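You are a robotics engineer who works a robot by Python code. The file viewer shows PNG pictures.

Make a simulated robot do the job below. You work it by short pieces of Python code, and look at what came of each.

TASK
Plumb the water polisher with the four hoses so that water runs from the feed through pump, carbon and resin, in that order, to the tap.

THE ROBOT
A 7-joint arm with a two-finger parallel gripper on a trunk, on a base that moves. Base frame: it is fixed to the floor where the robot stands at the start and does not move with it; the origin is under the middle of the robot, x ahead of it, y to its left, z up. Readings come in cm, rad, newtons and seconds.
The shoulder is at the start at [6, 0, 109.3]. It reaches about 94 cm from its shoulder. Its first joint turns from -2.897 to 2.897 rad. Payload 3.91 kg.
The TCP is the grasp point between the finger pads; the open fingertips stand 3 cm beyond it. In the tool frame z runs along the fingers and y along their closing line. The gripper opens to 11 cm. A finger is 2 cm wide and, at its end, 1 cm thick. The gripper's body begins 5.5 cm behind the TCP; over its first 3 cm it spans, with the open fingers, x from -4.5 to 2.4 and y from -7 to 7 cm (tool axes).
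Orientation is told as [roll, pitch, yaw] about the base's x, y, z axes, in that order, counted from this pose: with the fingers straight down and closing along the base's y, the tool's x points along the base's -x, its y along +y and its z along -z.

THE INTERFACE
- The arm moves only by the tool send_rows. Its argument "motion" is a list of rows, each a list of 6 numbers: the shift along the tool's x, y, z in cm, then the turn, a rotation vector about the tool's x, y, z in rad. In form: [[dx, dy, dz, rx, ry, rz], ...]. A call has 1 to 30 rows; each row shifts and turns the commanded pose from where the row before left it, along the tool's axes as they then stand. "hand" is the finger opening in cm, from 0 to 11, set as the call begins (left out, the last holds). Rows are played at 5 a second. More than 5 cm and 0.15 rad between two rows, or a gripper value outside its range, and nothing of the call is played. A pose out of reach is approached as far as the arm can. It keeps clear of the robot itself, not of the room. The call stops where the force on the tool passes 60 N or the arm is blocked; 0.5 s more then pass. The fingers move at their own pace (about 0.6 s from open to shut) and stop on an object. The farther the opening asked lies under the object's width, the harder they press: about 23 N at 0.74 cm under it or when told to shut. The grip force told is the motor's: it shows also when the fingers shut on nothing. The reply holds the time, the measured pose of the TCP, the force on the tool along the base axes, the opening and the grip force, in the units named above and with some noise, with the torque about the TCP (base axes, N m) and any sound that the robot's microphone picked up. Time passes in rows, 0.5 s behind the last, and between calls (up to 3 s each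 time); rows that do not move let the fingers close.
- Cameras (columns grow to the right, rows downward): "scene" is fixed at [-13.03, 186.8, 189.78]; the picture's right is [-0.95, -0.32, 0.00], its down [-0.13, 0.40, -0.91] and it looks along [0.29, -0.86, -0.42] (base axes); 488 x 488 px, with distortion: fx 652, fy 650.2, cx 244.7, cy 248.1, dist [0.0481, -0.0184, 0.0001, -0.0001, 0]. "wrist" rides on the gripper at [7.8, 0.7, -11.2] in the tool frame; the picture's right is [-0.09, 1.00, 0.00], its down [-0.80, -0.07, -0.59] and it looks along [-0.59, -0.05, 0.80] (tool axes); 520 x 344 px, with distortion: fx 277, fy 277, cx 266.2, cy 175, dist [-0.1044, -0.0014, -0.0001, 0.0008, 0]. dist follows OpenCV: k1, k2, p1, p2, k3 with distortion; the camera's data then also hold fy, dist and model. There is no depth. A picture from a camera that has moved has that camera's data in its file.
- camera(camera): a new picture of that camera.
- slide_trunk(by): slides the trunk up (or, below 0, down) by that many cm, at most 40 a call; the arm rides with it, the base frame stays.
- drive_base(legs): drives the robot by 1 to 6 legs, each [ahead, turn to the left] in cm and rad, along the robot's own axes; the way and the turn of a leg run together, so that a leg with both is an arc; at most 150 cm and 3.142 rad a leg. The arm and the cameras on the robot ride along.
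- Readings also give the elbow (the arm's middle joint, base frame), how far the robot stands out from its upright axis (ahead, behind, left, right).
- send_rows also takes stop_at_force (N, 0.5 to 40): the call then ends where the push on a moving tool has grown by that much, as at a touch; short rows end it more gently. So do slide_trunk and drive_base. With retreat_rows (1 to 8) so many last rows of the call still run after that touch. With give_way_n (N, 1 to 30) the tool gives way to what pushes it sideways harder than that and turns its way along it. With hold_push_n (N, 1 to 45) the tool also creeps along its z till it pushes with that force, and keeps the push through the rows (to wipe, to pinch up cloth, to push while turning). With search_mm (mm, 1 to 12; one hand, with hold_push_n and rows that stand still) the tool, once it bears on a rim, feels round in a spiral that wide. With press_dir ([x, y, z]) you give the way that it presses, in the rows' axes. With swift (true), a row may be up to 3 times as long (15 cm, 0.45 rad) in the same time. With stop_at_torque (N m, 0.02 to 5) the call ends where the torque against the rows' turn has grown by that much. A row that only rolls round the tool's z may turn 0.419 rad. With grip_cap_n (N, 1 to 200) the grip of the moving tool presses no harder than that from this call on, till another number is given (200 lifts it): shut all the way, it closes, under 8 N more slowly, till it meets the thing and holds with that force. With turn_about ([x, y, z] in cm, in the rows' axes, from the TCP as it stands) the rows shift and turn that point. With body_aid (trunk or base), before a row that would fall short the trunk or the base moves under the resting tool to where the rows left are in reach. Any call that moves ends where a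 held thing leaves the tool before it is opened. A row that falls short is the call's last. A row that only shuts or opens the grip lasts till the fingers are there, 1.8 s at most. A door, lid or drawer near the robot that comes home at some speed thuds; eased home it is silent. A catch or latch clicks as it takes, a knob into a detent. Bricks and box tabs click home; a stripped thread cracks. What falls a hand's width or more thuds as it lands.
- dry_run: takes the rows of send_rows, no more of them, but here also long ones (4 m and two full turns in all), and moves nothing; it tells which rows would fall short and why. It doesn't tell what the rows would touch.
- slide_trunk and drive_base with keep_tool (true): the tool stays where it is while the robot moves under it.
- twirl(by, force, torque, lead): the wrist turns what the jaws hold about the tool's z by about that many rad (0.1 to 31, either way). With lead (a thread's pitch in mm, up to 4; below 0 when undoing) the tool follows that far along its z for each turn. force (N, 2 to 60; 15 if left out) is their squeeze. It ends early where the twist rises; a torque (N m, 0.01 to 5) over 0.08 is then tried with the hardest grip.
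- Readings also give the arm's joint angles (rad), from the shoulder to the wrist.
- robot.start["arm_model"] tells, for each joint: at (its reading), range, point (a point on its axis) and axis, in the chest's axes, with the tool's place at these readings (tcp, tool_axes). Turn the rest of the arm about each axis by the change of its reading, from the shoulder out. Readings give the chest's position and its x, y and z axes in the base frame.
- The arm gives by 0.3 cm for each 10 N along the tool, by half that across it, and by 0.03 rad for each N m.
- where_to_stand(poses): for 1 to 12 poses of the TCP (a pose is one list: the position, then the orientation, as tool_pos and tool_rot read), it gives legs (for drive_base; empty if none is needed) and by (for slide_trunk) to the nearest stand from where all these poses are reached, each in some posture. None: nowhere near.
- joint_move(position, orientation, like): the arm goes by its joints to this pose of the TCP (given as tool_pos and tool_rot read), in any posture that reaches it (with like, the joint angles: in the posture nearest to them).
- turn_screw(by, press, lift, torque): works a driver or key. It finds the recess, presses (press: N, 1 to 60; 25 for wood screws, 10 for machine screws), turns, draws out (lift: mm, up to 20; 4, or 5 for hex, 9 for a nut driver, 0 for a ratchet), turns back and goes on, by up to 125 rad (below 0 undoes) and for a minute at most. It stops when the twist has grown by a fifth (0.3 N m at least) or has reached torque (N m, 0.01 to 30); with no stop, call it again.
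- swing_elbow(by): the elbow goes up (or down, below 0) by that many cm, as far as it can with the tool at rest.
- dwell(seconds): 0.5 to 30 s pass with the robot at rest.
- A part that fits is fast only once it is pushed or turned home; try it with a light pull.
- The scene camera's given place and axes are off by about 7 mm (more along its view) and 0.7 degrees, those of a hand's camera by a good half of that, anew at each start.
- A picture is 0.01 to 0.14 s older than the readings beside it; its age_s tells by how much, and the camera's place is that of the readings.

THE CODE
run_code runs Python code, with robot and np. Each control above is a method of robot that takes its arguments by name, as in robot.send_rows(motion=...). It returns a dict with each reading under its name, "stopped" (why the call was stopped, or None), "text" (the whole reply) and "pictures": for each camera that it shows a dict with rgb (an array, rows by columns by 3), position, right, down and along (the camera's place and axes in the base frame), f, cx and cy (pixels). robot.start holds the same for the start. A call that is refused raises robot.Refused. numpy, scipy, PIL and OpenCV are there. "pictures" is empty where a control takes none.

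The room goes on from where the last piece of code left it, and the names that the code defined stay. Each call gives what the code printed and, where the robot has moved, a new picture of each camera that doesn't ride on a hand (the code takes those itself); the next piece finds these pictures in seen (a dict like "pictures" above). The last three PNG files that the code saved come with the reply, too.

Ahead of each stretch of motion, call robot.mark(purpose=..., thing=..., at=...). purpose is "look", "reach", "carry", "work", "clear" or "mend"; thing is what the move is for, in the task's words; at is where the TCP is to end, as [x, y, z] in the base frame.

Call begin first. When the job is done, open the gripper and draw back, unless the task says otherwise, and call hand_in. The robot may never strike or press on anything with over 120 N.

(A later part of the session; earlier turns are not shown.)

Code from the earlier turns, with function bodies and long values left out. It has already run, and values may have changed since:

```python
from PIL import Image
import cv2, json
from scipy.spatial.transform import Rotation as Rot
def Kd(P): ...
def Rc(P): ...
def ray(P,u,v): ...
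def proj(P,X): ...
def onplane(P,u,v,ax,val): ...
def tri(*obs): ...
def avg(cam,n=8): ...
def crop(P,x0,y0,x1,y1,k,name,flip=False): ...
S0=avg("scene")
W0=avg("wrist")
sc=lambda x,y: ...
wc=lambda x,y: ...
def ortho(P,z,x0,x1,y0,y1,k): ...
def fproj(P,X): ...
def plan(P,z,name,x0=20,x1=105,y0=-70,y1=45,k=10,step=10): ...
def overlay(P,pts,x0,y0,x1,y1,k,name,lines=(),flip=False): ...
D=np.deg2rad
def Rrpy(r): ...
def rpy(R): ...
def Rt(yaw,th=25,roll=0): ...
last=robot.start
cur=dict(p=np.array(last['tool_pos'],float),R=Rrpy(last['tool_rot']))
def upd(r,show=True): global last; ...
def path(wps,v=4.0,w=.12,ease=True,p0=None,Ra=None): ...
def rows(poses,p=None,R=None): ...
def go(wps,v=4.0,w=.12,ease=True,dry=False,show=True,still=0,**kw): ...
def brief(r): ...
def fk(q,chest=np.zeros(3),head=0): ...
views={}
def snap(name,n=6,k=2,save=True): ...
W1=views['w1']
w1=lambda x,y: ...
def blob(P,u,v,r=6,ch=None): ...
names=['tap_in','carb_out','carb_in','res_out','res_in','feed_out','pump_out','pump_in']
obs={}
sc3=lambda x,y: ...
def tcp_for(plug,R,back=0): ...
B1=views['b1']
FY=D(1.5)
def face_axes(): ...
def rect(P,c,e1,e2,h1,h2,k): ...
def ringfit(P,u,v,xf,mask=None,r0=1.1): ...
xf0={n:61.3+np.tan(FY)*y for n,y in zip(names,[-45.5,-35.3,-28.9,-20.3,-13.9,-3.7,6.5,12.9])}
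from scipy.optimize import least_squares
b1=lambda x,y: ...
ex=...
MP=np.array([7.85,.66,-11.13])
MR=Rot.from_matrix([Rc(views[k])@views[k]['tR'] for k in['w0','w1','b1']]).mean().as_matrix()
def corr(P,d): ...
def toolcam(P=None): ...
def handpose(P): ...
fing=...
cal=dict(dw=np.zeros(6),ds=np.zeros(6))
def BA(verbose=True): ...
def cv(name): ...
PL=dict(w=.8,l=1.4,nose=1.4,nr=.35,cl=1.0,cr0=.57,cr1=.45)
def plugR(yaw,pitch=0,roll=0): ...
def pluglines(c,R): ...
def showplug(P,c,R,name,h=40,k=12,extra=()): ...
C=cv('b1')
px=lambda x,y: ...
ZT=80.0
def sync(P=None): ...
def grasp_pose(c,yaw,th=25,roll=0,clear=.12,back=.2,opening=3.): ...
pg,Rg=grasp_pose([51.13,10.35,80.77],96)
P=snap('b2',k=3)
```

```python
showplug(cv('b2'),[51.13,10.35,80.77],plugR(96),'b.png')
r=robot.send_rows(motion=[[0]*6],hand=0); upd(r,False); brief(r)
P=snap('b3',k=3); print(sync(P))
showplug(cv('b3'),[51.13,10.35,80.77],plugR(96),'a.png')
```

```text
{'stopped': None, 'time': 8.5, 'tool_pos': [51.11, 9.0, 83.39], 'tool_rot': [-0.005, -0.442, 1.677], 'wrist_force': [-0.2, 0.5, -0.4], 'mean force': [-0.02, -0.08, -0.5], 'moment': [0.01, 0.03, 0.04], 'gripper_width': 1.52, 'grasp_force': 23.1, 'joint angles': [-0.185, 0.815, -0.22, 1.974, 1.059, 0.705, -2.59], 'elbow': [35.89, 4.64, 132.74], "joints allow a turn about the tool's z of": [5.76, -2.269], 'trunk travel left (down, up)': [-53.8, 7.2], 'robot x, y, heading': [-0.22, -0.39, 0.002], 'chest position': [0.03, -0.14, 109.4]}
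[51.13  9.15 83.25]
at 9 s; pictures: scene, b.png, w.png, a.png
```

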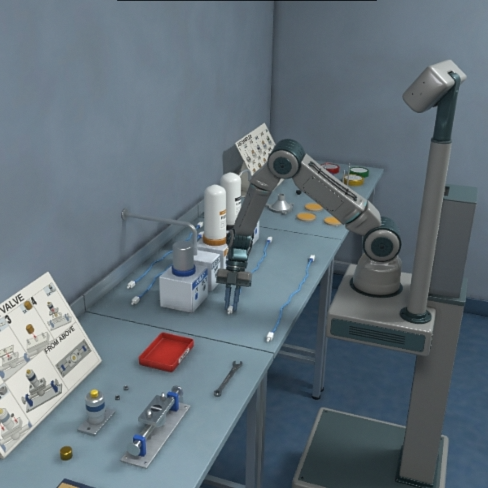

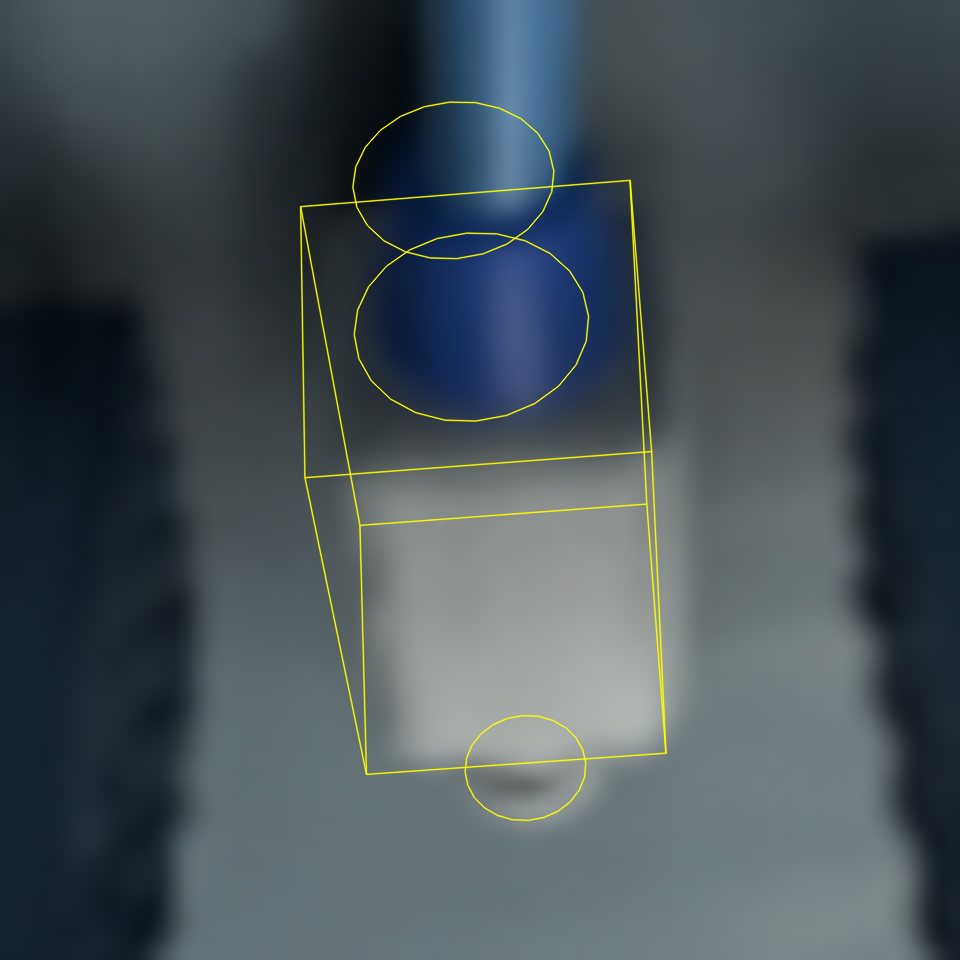

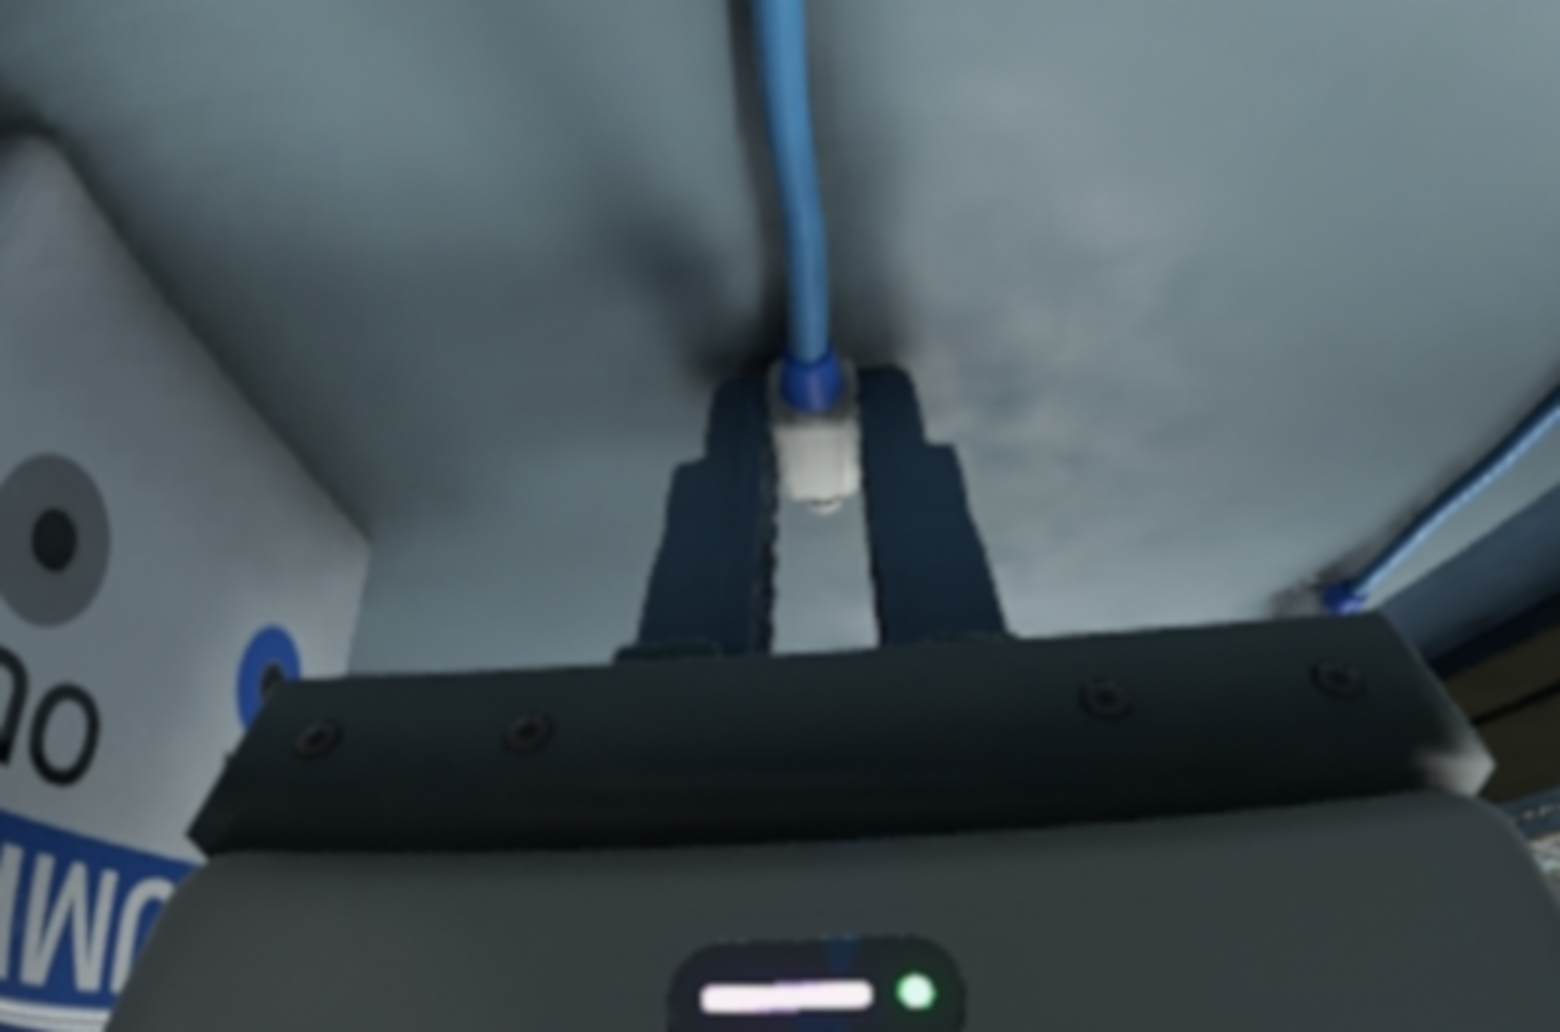

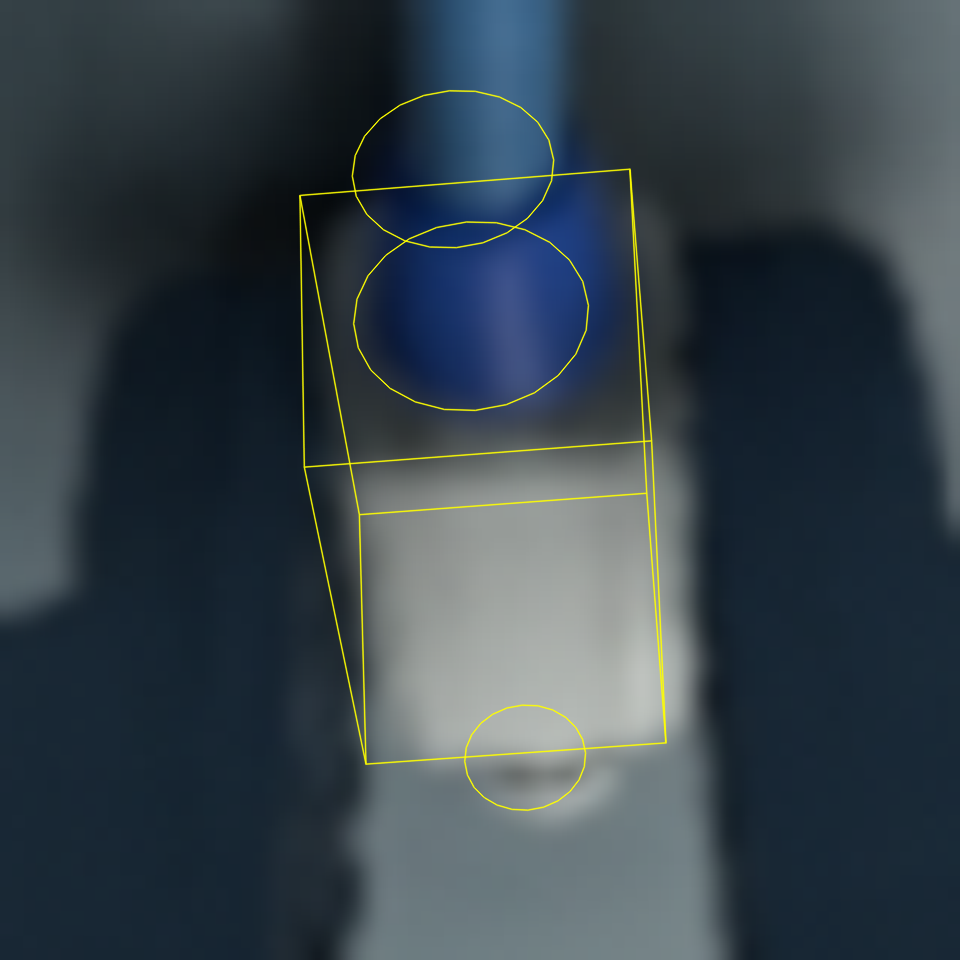

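```python
PL.update(w=.8)
def hold_from(P,c,yaw,pitch=0):
    p,R=handpose(P); H=dict(c=R.T@(np.array(c,float)-p),R=R.T@plugR(yaw,pitch)); H['c'][1]=0; return H
H=hold_from(views['b3'],[51.02,10.4,80.8],96); print(H)
def tcp_at(c,yaw,pitch=0,roll=0):
    R=plugR(yaw,pitch,roll)@H['R'].T; return np.array(c,float)-R@H['c'],R
def pre(port,gap):
    fy=cal['fy']; n=np.array([np.cos(fy),-np.sin(fy),0])
    return tcp_at(cal['ports'][port]-n*(PL['l']+PL['nose']+gap),-np.degrees(fy))
robot.mark(purpose="carry",thing="first hose's plug to pump OUT",at=pre('pump_out',-1.35)[0].tolist())
go([tcp_at([50.5,11.5,85],92),tcp_at([46,15,96],55),tcp_at([45,14,104],15)],v=3.5)
P=snap('b4',k=2); print(sync(P))
def scn(x0=100,y0=200,x1=340,y1=360,k=5,name='s.png'):
    Sx=corr(avg('scene',4),cal['ds']); crop(Sx,x0,y0,x1,y1,k,name); return Sx
Sx=scn(); plan(Sx,80.6,'p.png')
```

```text
{'c': array([-0.08,  0.  ,  2.75]), 'R': array([[-0.9 , -0.  , -0.43],
       [ 0.  ,  1.  , -0.  ],
       [ 0.43, -0.  , -0.9 ]])}
{'stopped': None, 'time': 11.8, 'tool_pos': [43.76, 13.74, 106.27], 'tool_rot': [-0.009, -0.441, 0.272], 'wrist_force': [-1.1, -0.1, -0.5], 'moment': [0.04, -0.02, 0.05], 'gripper_width': 1.52, 'grasp_force': 22.5, 'joint angles': [-1.077, 0.016, -0.709, 2.351, -0.122, 0.342, 0.208], 'elbow': [10.02, 1.93, 147.48], "joints allow a turn about the tool's z of": [2.793, -3.142], 'trunk travel left (down, up)': [-53.8, 7.2], 'robot x, y, heading': [-0.22, -0.39, 0.002], 'chest position': [0.02, -0.14, 109.33]}
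  aim [ 43.78  13.69 106.45] err [-0.02  0.05 -0.18] rot err [-0.24  0.04  0.42]
[ 43.84  13.66 106.37]
at 12 s; pictures: scene, w.png, s.png, p.png
```

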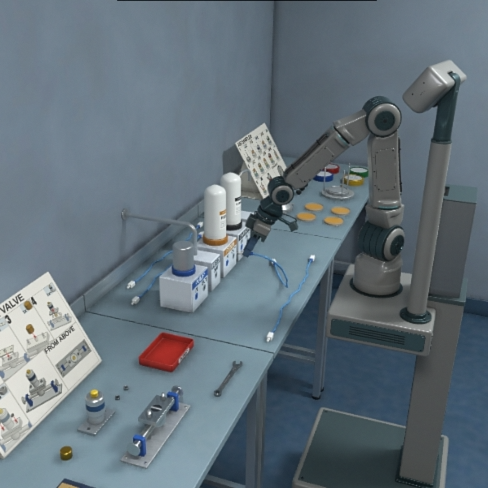

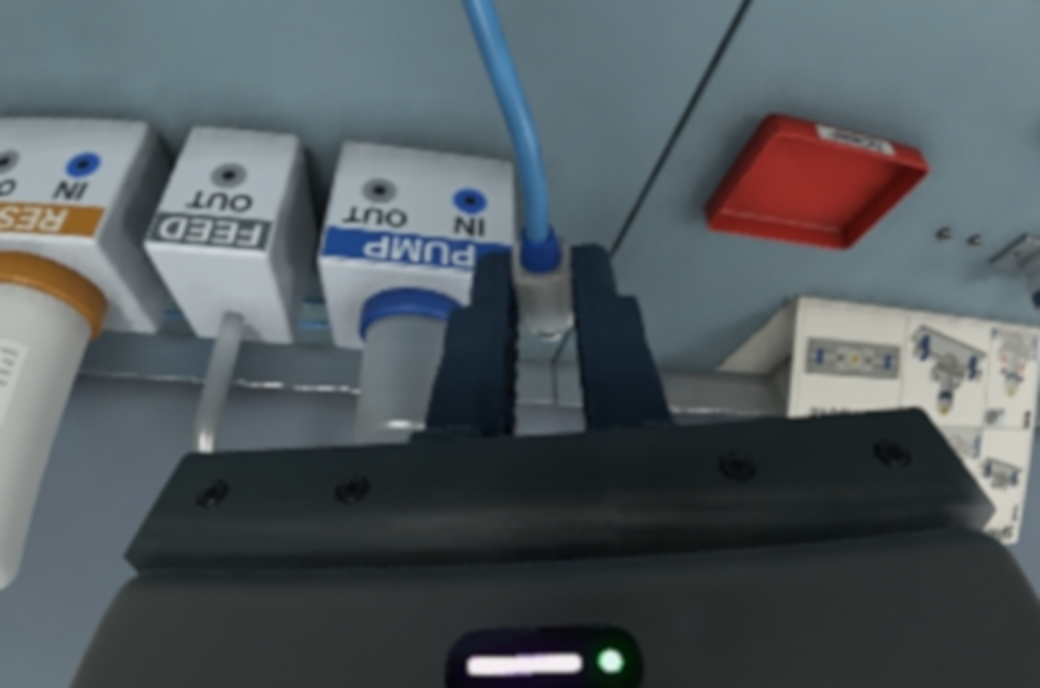

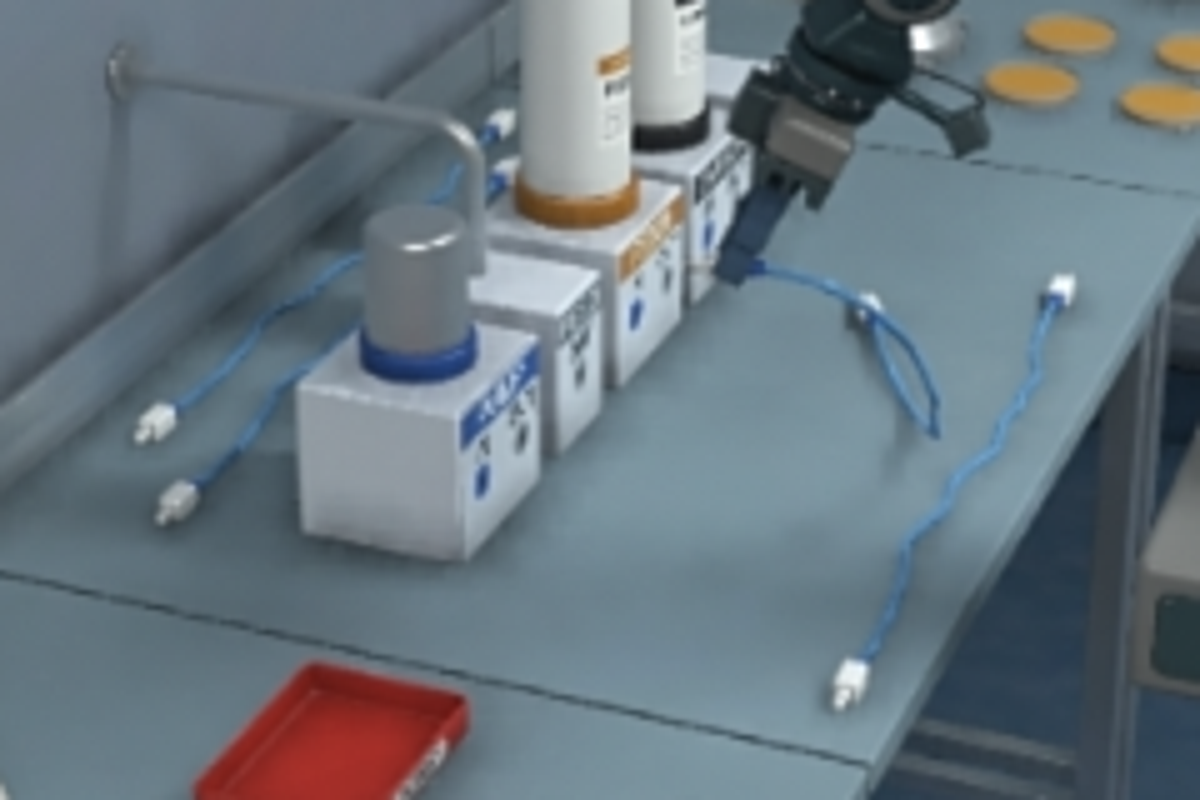

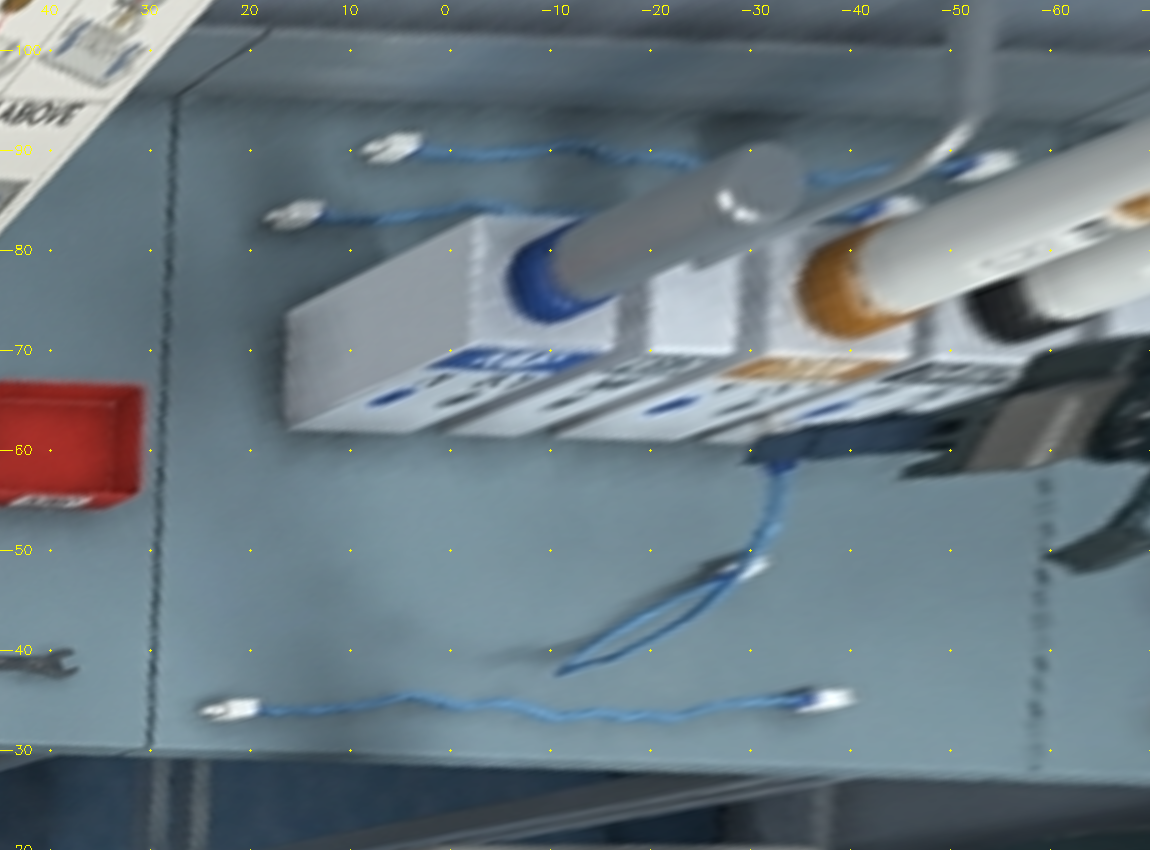

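```python
def addports(name,ns,masks={}):
    C=cv(name)
    for n in ns:
        X=cal['ports'][n]; u,v=fproj(C,X)[0]
        o=ringfit(C,u,v,X[0],masks.get(n)); obs[n][name]=o[0]
        print(n,'pred',np.round([u,v],2),'seen',np.round(o[0],2),'r',round(o[1],3),'res',round(o[2],3),'->',onplane(C,*o[0],0,X[0]))
addports('b4',['res_in','feed_out','pump_out','pump_in']); addports('b2',['pump_out'],{'pump_out':lambda a:(a>-1)})
del obs['pump_out']['b2']
BA(False)
p,R=pre('pump_out',2.0); print(p)
go([tcp_at([51,9.5,92],3),(p,R)],v=3)
P=snap('b5',k=3); print(sync(P))
```

```text
res_in pred [40.18 82.55] seen [41.05 82.02] r 1.141 res 0.006 -> [ 61.49 -13.93  84.73]
feed_out pred [113.29  87.86] seen [113.96  87.4 ] r 1.153 res 0.01 -> [61.76 -3.69 84.75]
pump_out pred [189.11  95.37] seen [189.26  95.06] r 1.134 res 0.017 -> [62.03  6.57 84.78]
pump_in pred [234.43 100.51] seen [234.5 100.1] r 1.148 res 0.012 -> [62.2  12.95 84.76]
pump_out pred [ 13.   179.03] seen [ 17.57 179.4 ] r 1.209 res 0.004 -> [62.03  6.8  84.73]
dw [-0.27 -0.13  0.04] [ 0.29 -0.12 -0.04] sd [0.07 0.09 0.09] [0.11 0.14 0.11] ds [ 0.5  -0.09  0.39] [ 0.17 -0.03  0.54] face 61.87305368480642 1.436448830816756 84.84107254877118 [0.07 0.   0.12]
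{'tap_in': array([ 60.73, -45.55,  84.84]), 'carb_out': array([ 60.99, -35.32,  84.84]), 'carb_in': array([ 61.15, -28.97,  84.84]), 'res_out': array([ 61.36, -20.39,  84.84]), 'res_in': array([ 61.52, -13.99,  84.84]), 'feed_out': array([61.78, -3.73, 84.84]), 'pump_out': array([62.04,  6.55, 84.84]), 'pump_in': array([62.2 , 12.94, 84.84])}
[56.13  6.71 87.29]
{'stopped': None, 'time': 14.3, 'tool_pos': [56.03, 6.58, 87.4], 'tool_rot': [-0.012, -0.439, -0.023], 'wrist_force': [-0.2, -0.3, 0.0], 'moment': [-0.01, 0.0, 0.0], 'gripper_width': 1.52, 'grasp_force': 23.1, 'joint angles': [-0.278, 0.653, -0.129, 2.129, 0.321, -0.068, -0.108], 'elbow': [31.25, 6.53, 137.21], "joints allow a turn about the tool's z of": [5.061, -4.887], 'trunk travel left (down, up)': [-53.8, 7.2], 'robot x, y, heading': [-0.22, -0.39, 0.002], 'chest position': [0.04, -0.15, 109.33]}
  aim [56.13  6.71 87.29] err [-0.1  -0.13  0.11] rot err [-0.37  0.22 -0.12]
[56.03  6.75 87.31]
at 14 s; pictures: scene, w.png
```

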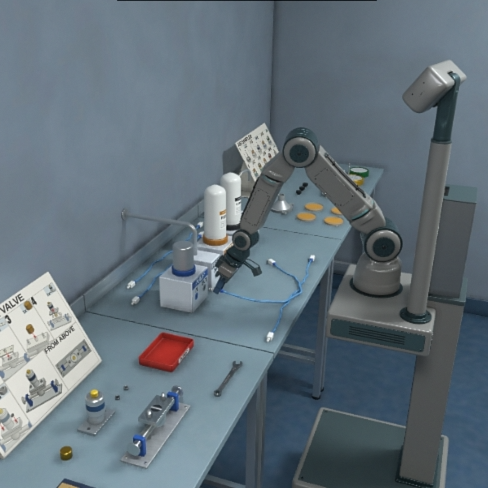

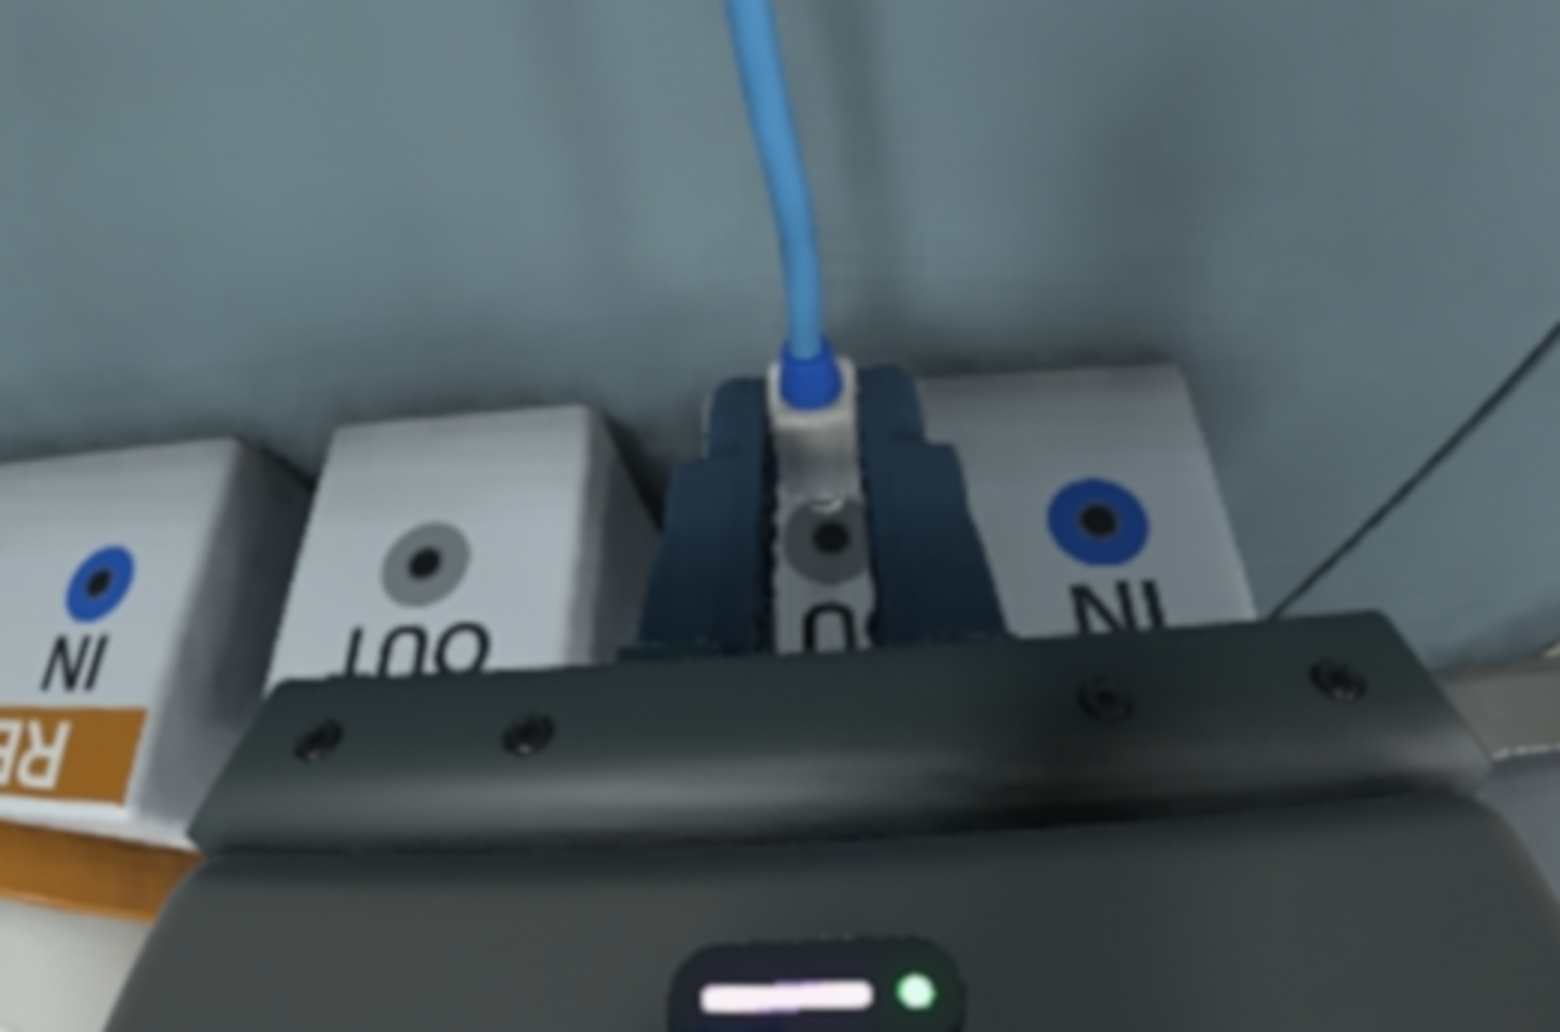

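```python
addports('b5',['res_in','feed_out','pump_out','pump_in'],{'pump_out':lambda a:(a>35)&(a<145)})
C=cv('b5'); u,v=blob(C,276.3,179,r=9); print('hole',u,v,onplane(C,u,v,0,cal['ports']['pump_out'][0]))
del obs['pump_out']['b5']
BA(True)
def portlines(n):
    nn,ey,ez=face_axes(); t=np.linspace(0,2*np.pi,40)[:,None]; X=cal['ports'][n]
    return [X+r*(np.cos(t)*ey+np.sin(t)*ez) for r in(1.15,.42)]
def heldshow(name,port=None,fn='a.png'):
    p,R=handpose(views[name]); c=p+R@H['c']; print('plug centre',c,'tip',c+R@H['R'][:,0]*(PL['l']+PL['nose']),'axis',R@H['R'][:,0])
    overlay(cv(name),[],230,105,315,205,11,fn,pluglines(c,R@H['R'])+(portlines(port) if port else []))
heldshow('b5','pump_out'); crop(C,230,105,315,205,11,'b.png')
Sx=scn(); print(fproj(Sx,cur['p']))
```

```text
res_in pred [ 31.91 195.82] seen [ 32.65 194.08] r 1.167 res 0.005 -> [ 61.52 -13.97  84.68]
feed_out pred [140.33 189.26] seen [141.26 187.55] r 1.192 res 0.004 -> [61.78 -3.68 84.7 ]
pump_out pred [274.96 180.69] seen [276.38 181.16] r 1.054 res 0.009 -> [62.04  6.65 84.89]
pump_in pred [363.48 174.88] seen [365.52 173.38] r 1.196 res 0.005 -> [62.2  13.1  84.73]
hole 276.6179215366495 178.7342574975084 [62.04  6.67 84.69]
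dw [-0.28 -0.11  0.11] [ 0.23 -0.22 -0.04] sd [0.06 0.08 0.07] [0.09 0.1  0.1 ] ds [ 0.47 -0.09  0.31] [ 0.2  -0.02  0.63] face 61.90233068163665 1.398904018667162 84.74839573030721 [0.05 0.   0.1 ]
{'tap_in': array([ 60.79, -45.45,  84.75]), 'carb_out': array([ 61.04, -35.23,  84.75]), 'carb_in': array([ 61.2 , -28.88,  84.75]), 'res_out': array([ 61.41, -20.3 ,  84.75]), 'res_in': array([ 61.56, -13.88,  84.75]), 'feed_out': array([61.81, -3.64, 84.75]), 'pump_out': array([62.06,  6.66, 84.75]), 'pump_in': array([62.22, 13.08, 84.75])}
{'B+collar': array([51.23,  8.71, 80.71]), 'A+body': array([33.86, 21.78, 80.76]), 'B-body': array([ 55.94, -48.76,  80.4 ]), 'A-body': array([ 35.22, -37.62,  80.4 ]), 'carbtop': array([ 66.79, -31.78, 113.18]), 'spoutend': array([ 66.66, -53.46, 102.92]), 'D-body': array([ 88.28, -52.94,  80.75]), 'pipebend': array([ 70.45,  -3.72, 101.53])}
[('feed_out', 'w0', [-0.5, 0.1]), ('A+body', 'w0', [-0.9, -0.5]), ('A+body', 'S', [0.6, -0.1]), ('pipebend', 'w1', [-0.1, 0.6]), ('pipebend', 'S', [0.4, 1.6]), ('fing', '', [-1.8, 0.5]), ('fing', '', [-1.6, 0.1])]
plug centre [57.27  6.7  84.86] tip [59.92  6.63 84.85] axis [ 1.   -0.03 -0.  ]
[[220.38 283.58]]
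at 14 s; pictures: a.png, b.png, s.png
```

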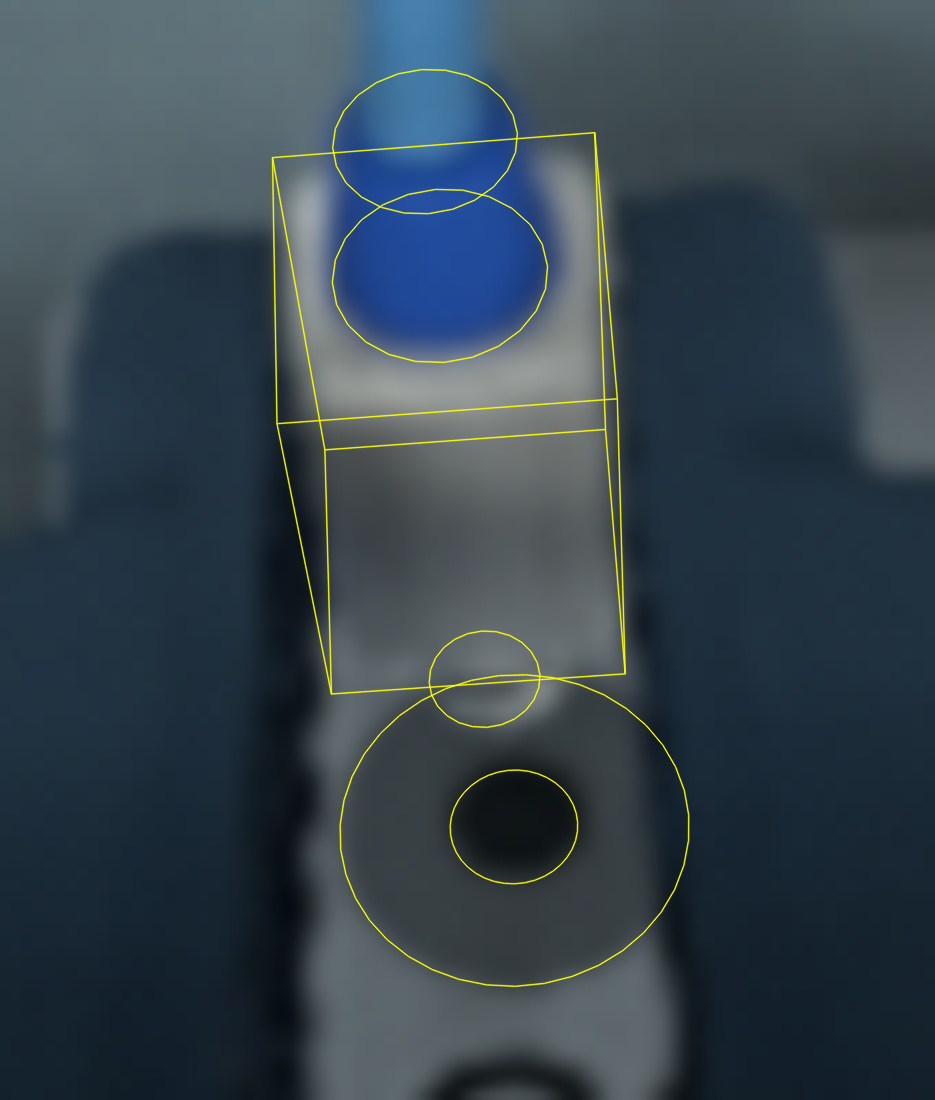

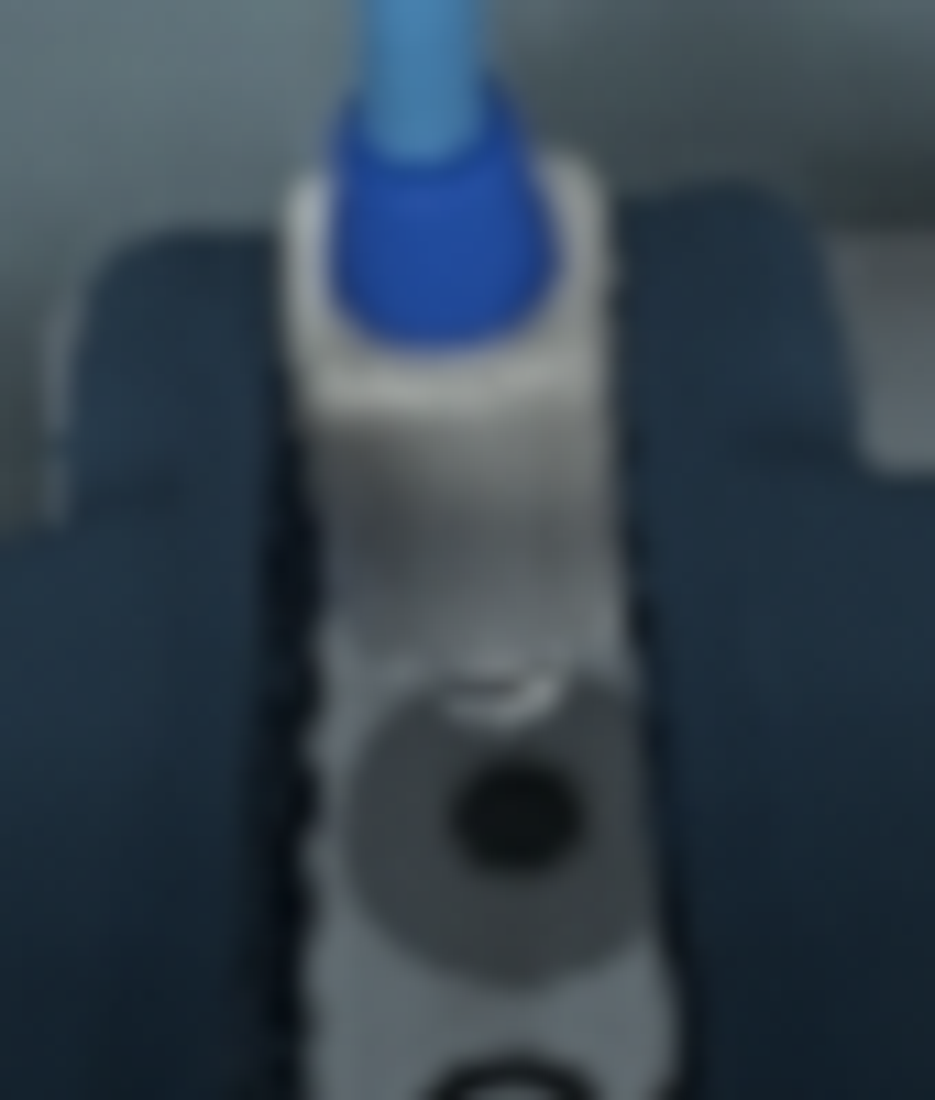

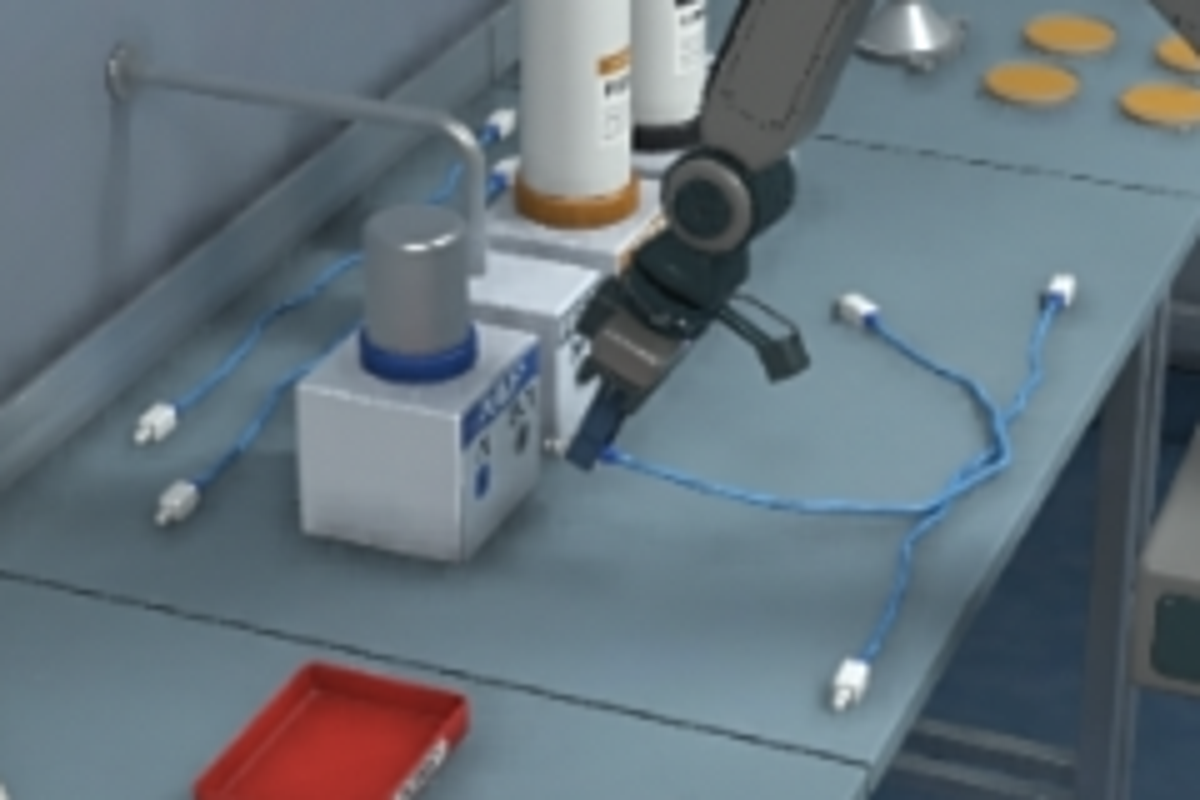

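```python
def nrm(): return np.array([np.cos(cal['fy']),-np.sin(cal['fy']),0])
def lin(deltas,still=0,**kw):
    """world-frame shifts, one per row"""
    m=[[float(x) for x in np.r_[cur['R'].T@np.array(d,float),0,0,0]] for d in deltas]+[[0.]*6]*still
    r=robot.send_rows(motion=m,**kw); upd(r,False)
    print({k:r[k] for k in r if k in('stopped','time','tool_pos','tool_rot','wrist_force','mean force','moment','gripper_width','grasp_force') or k not in KN})
    t=[l for l in r['text'].split('\n') if not any(l.startswith(k) for k in r)]
    if t: print('  TEXT:',t)
    sync(); return r
KN=set(last.keys())|{'mean force'}
H['c']=H['c']+cur['R'].T@np.array([0,.04,-.08])
def tip(): return cur['p']+cur['R']@(H['c']+H['R'][:,0]*(PL['l']+PL['nose']))
def depth(port): 
    d=tip()-cal['ports'][port]; print('  tip depth',round(d@nrm(),2),'side',round(d@np.cross([0,0,1],nrm()),2),'up',round(d[2],2)); return d@nrm()
robot.mark(purpose="work",thing="push the first hose's plug into pump OUT",at=(cur['p']+nrm()*3.5).tolist())
n=nrm()
lin([n*.5+[0,0,-.035]]*2+[n*.5]+[n*.25]*8,stop_at_force=5); depth('pump_out')
P=snap('b6',k=2); heldshow('b6','pump_out')
```

```text
{'stopped': "stopped in row 7: the force on the tool changed by as much as was asked; the commanded pose now lies on the row's line, as far along as the tool got", 'time': 16.1, 'tool_pos': [58.06, 6.61, 87.36], 'tool_rot': [-0.012, -0.439, -0.023], 'wrist_force': [-0.7, -0.5, -0.2], 'moment': [0.01, -0.01, -0.01], 'gripper_width': 1.52, 'grasp_force': 22.4, 'stopped in row 7': "the force on the tool changed by as much as was asked; the commanded pose now lies on the row's line, as far along as the tool got"}
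  tip depth -0.05 side -0.13 up -0.02
plug centre [59.36  6.59 84.74] tip [62.01  6.53 84.73] axis [ 1.   -0.02 -0.  ]
at 16 s; pictures: scene, w.png, a.png
```

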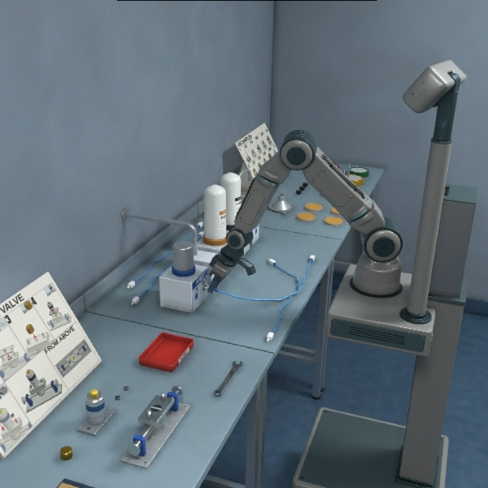

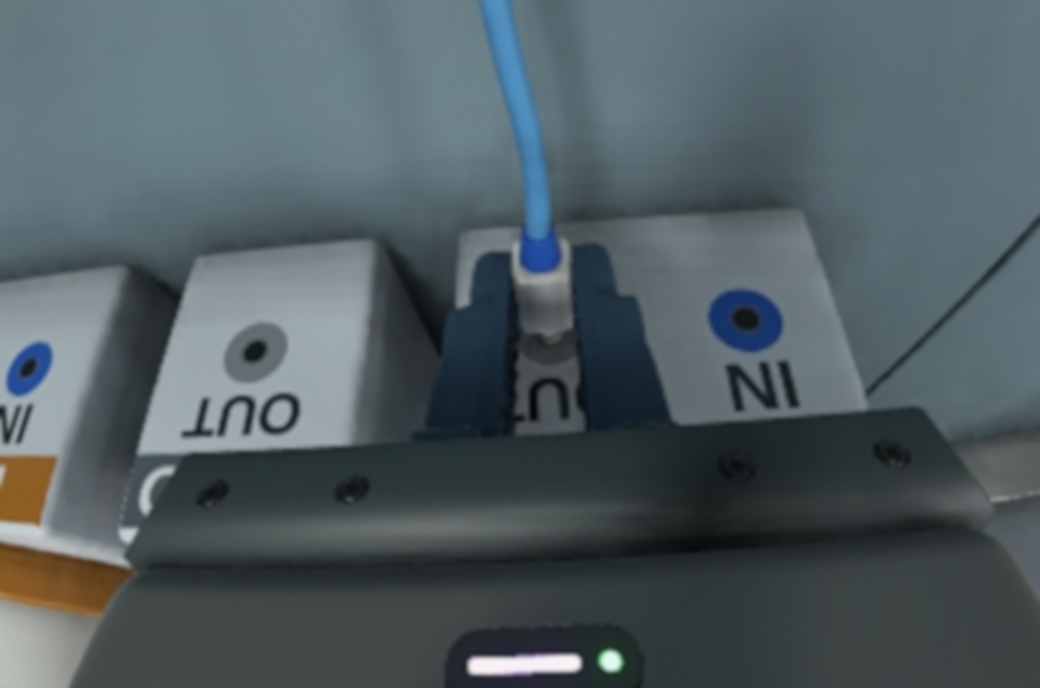

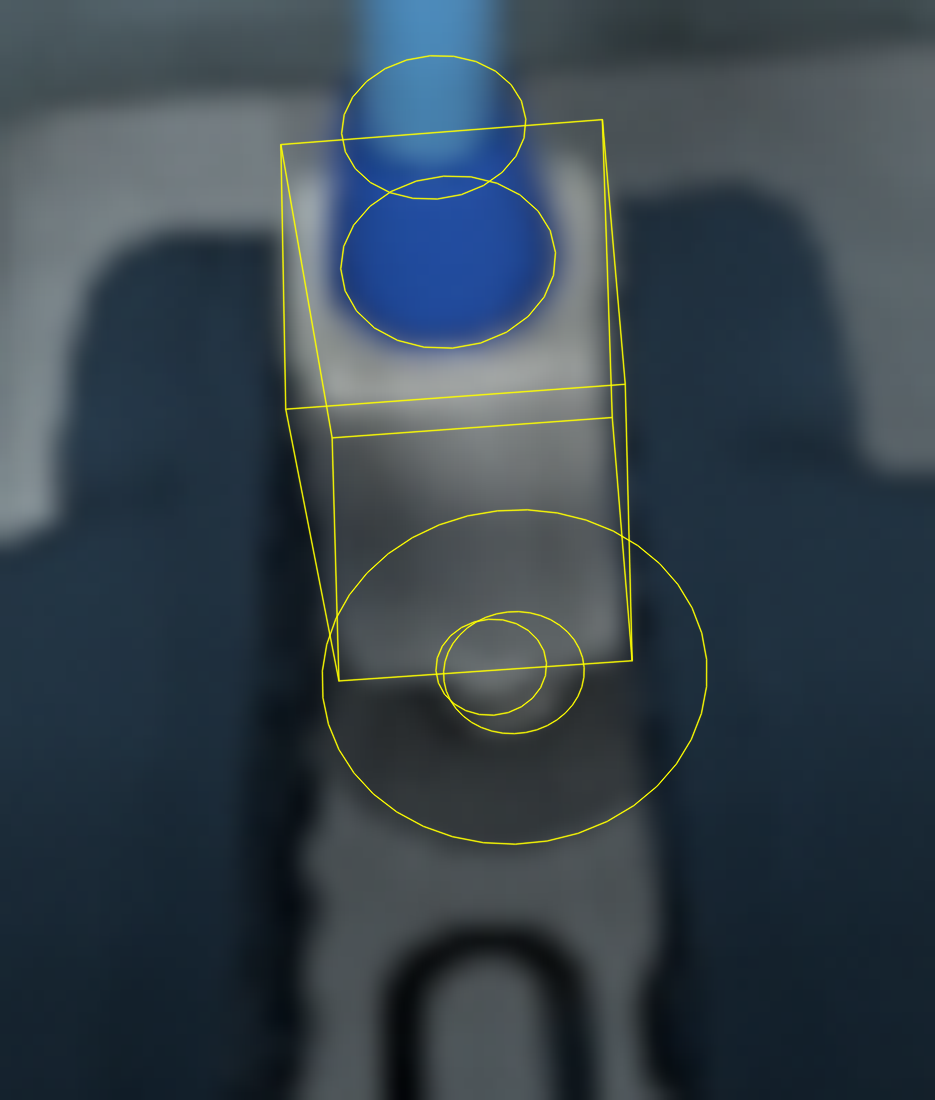

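```python
addports('b6',['res_in','feed_out','pump_in'])
def zoom(names_,x0,y0,x1,y1,k,fn,port=None):
    ims=[]
    for nm in names_:
        a=views[nm]['rgb'][y0:y1,x0:x1].astype(np.float32); a=cv2.resize(a,None,fx=k,fy=k,interpolation=cv2.INTER_CUBIC)
        lo,hi=np.percentile(a,[1,99.5]); a=np.clip((a-lo)/(hi-lo),0,1)**.8*255; a=np.ascontiguousarray(a.astype(np.uint8))
        for x in range(x0,x1):
            if x%5==0: cv2.line(a,(int((x-x0+.5)*k),0),(int((x-x0+.5)*k),8),(255,255,0)); cv2.putText(a,str(x),(int((x-x0+.5)*k)-12,20),0,.4,(255,255,0))
        for y in range(y0,y1):
            if y%5==0: cv2.line(a,(0,int((y-y0+.5)*k)),(8,int((y-y0+.5)*k)),(255,255,0)); cv2.putText(a,str(y),(10,int((y-y0+.5)*k)+4),0,.4,(255,255,0))
        ims.append(a)
    Image.fromarray(np.hstack(ims)).save(fn)
views['b6']=snap('b6',n=16,save=False)
zoom(['b3','b5','b6'],256,150,294,190,14,'a.png')
zoom(['b3','b5','b6'],250,108,294,150,12,'b.png')
print(fproj(cv('b6'),cal['ports']['pump_out']))
```

```text
res_in pred [ 14.38 183.81] seen [ 13.88 183.87] r 1.164 res 0.009 -> [ 61.56 -13.94  84.75]
feed_out pred [128.34 175.57] seen [127.21 175.56] r 1.185 res 0.004 -> [61.81 -3.72 84.74]
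pump_in pred [374.15 159.27] seen [372.33 159.33] r 1.192 res 0.006 -> [62.22 12.97 84.74]
[[276.21 165.59]]
at 16 s; pictures: a.png, b.png
```

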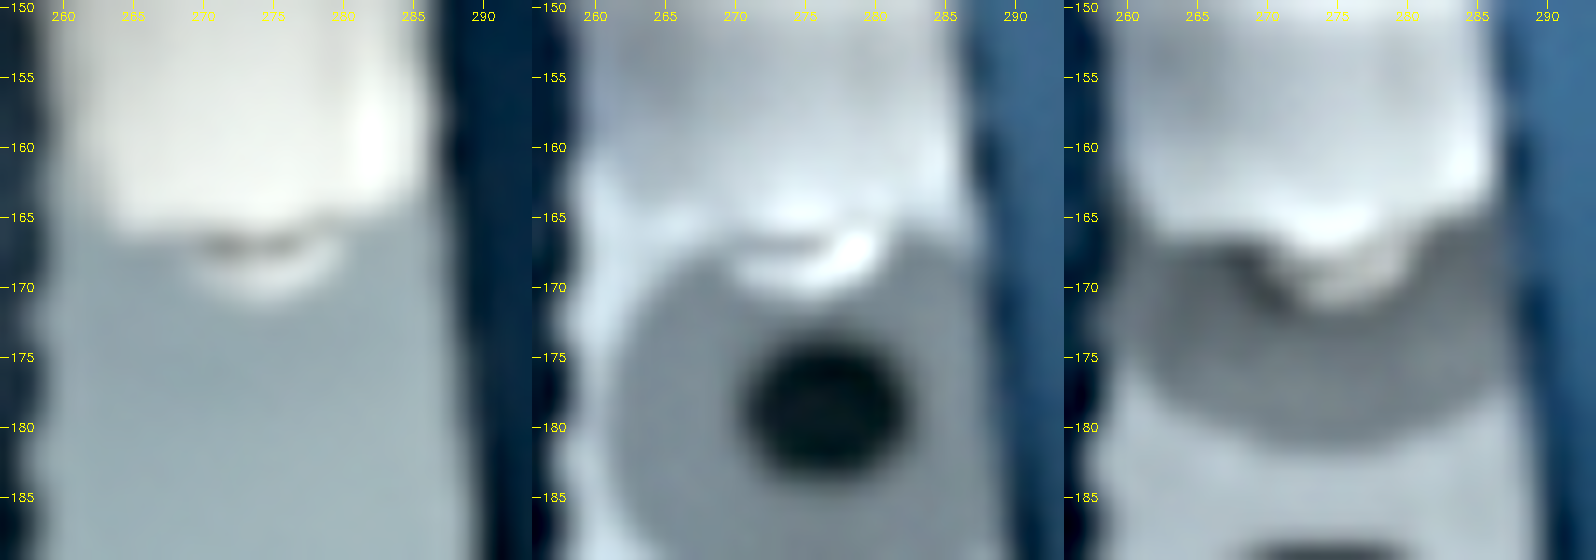

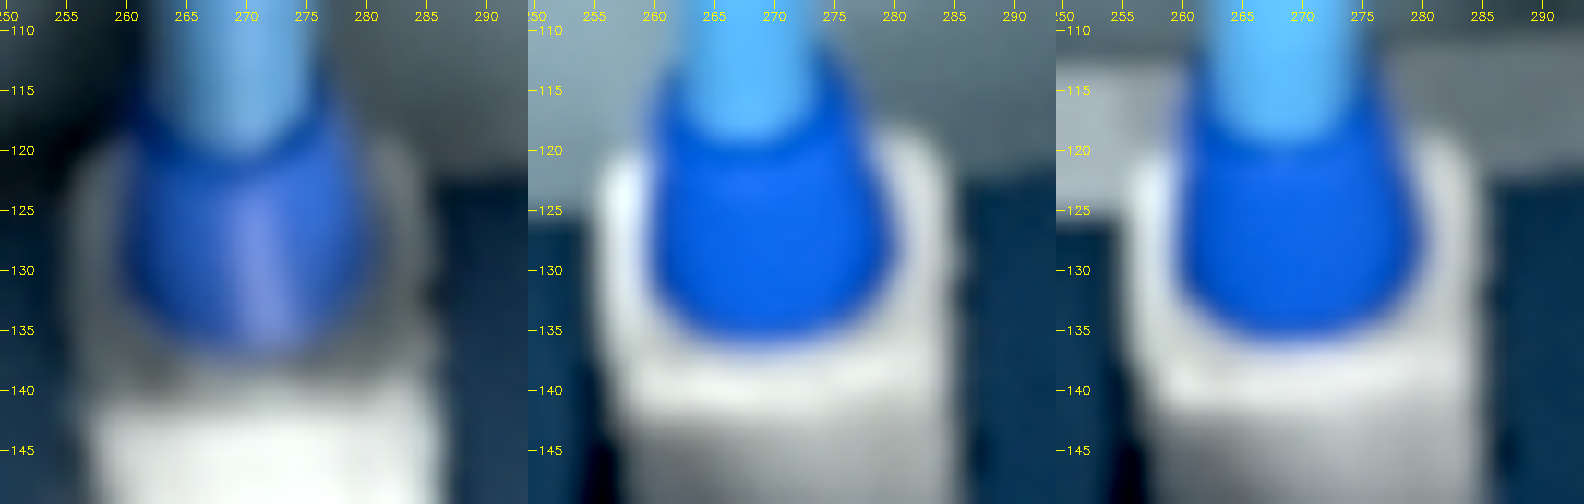

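```python
lin([np.array([0,-.02,-.11])-n*.02]+[n*.15]*2+[n*.25]*5,stop_at_force=7); depth('pump_out')
P=snap('b7',n=12,k=2); addports('b7',['feed_out','pump_in']); zoom(['b6','b7'],256,150,294,190,14,'a.png')
```

```text
{'stopped': "stopped in row 7: the force on the tool changed by as much as was asked; the commanded pose now lies on the row's line, as far along as the tool got", 'time': 18.0, 'tool_pos': [58.66, 6.41, 87.36], 'tool_rot': [-0.011, -0.443, -0.022], 'wrist_force': [-0.5, -0.3, 2.3], 'moment': [0.01, -0.09, -0.04], 'gripper_width': 1.52, 'grasp_force': 22.9, 'stopped in row 7': "the force on the tool changed by as much as was asked; the commanded pose now lies on the row's line, as far along as the tool got"}
  tip depth 0.42 side -0.13 up 0.11
feed_out pred [125.32 171.06] seen [123.24 171.94] r 1.194 res 0.004 -> [61.81 -3.78 84.8 ]
pump_in pred [375.54 153.68] seen [374.4  154.93] r 1.195 res 0.005 -> [62.22 12.99 84.83]
at 18 s; pictures: scene, w.png, a.png
```

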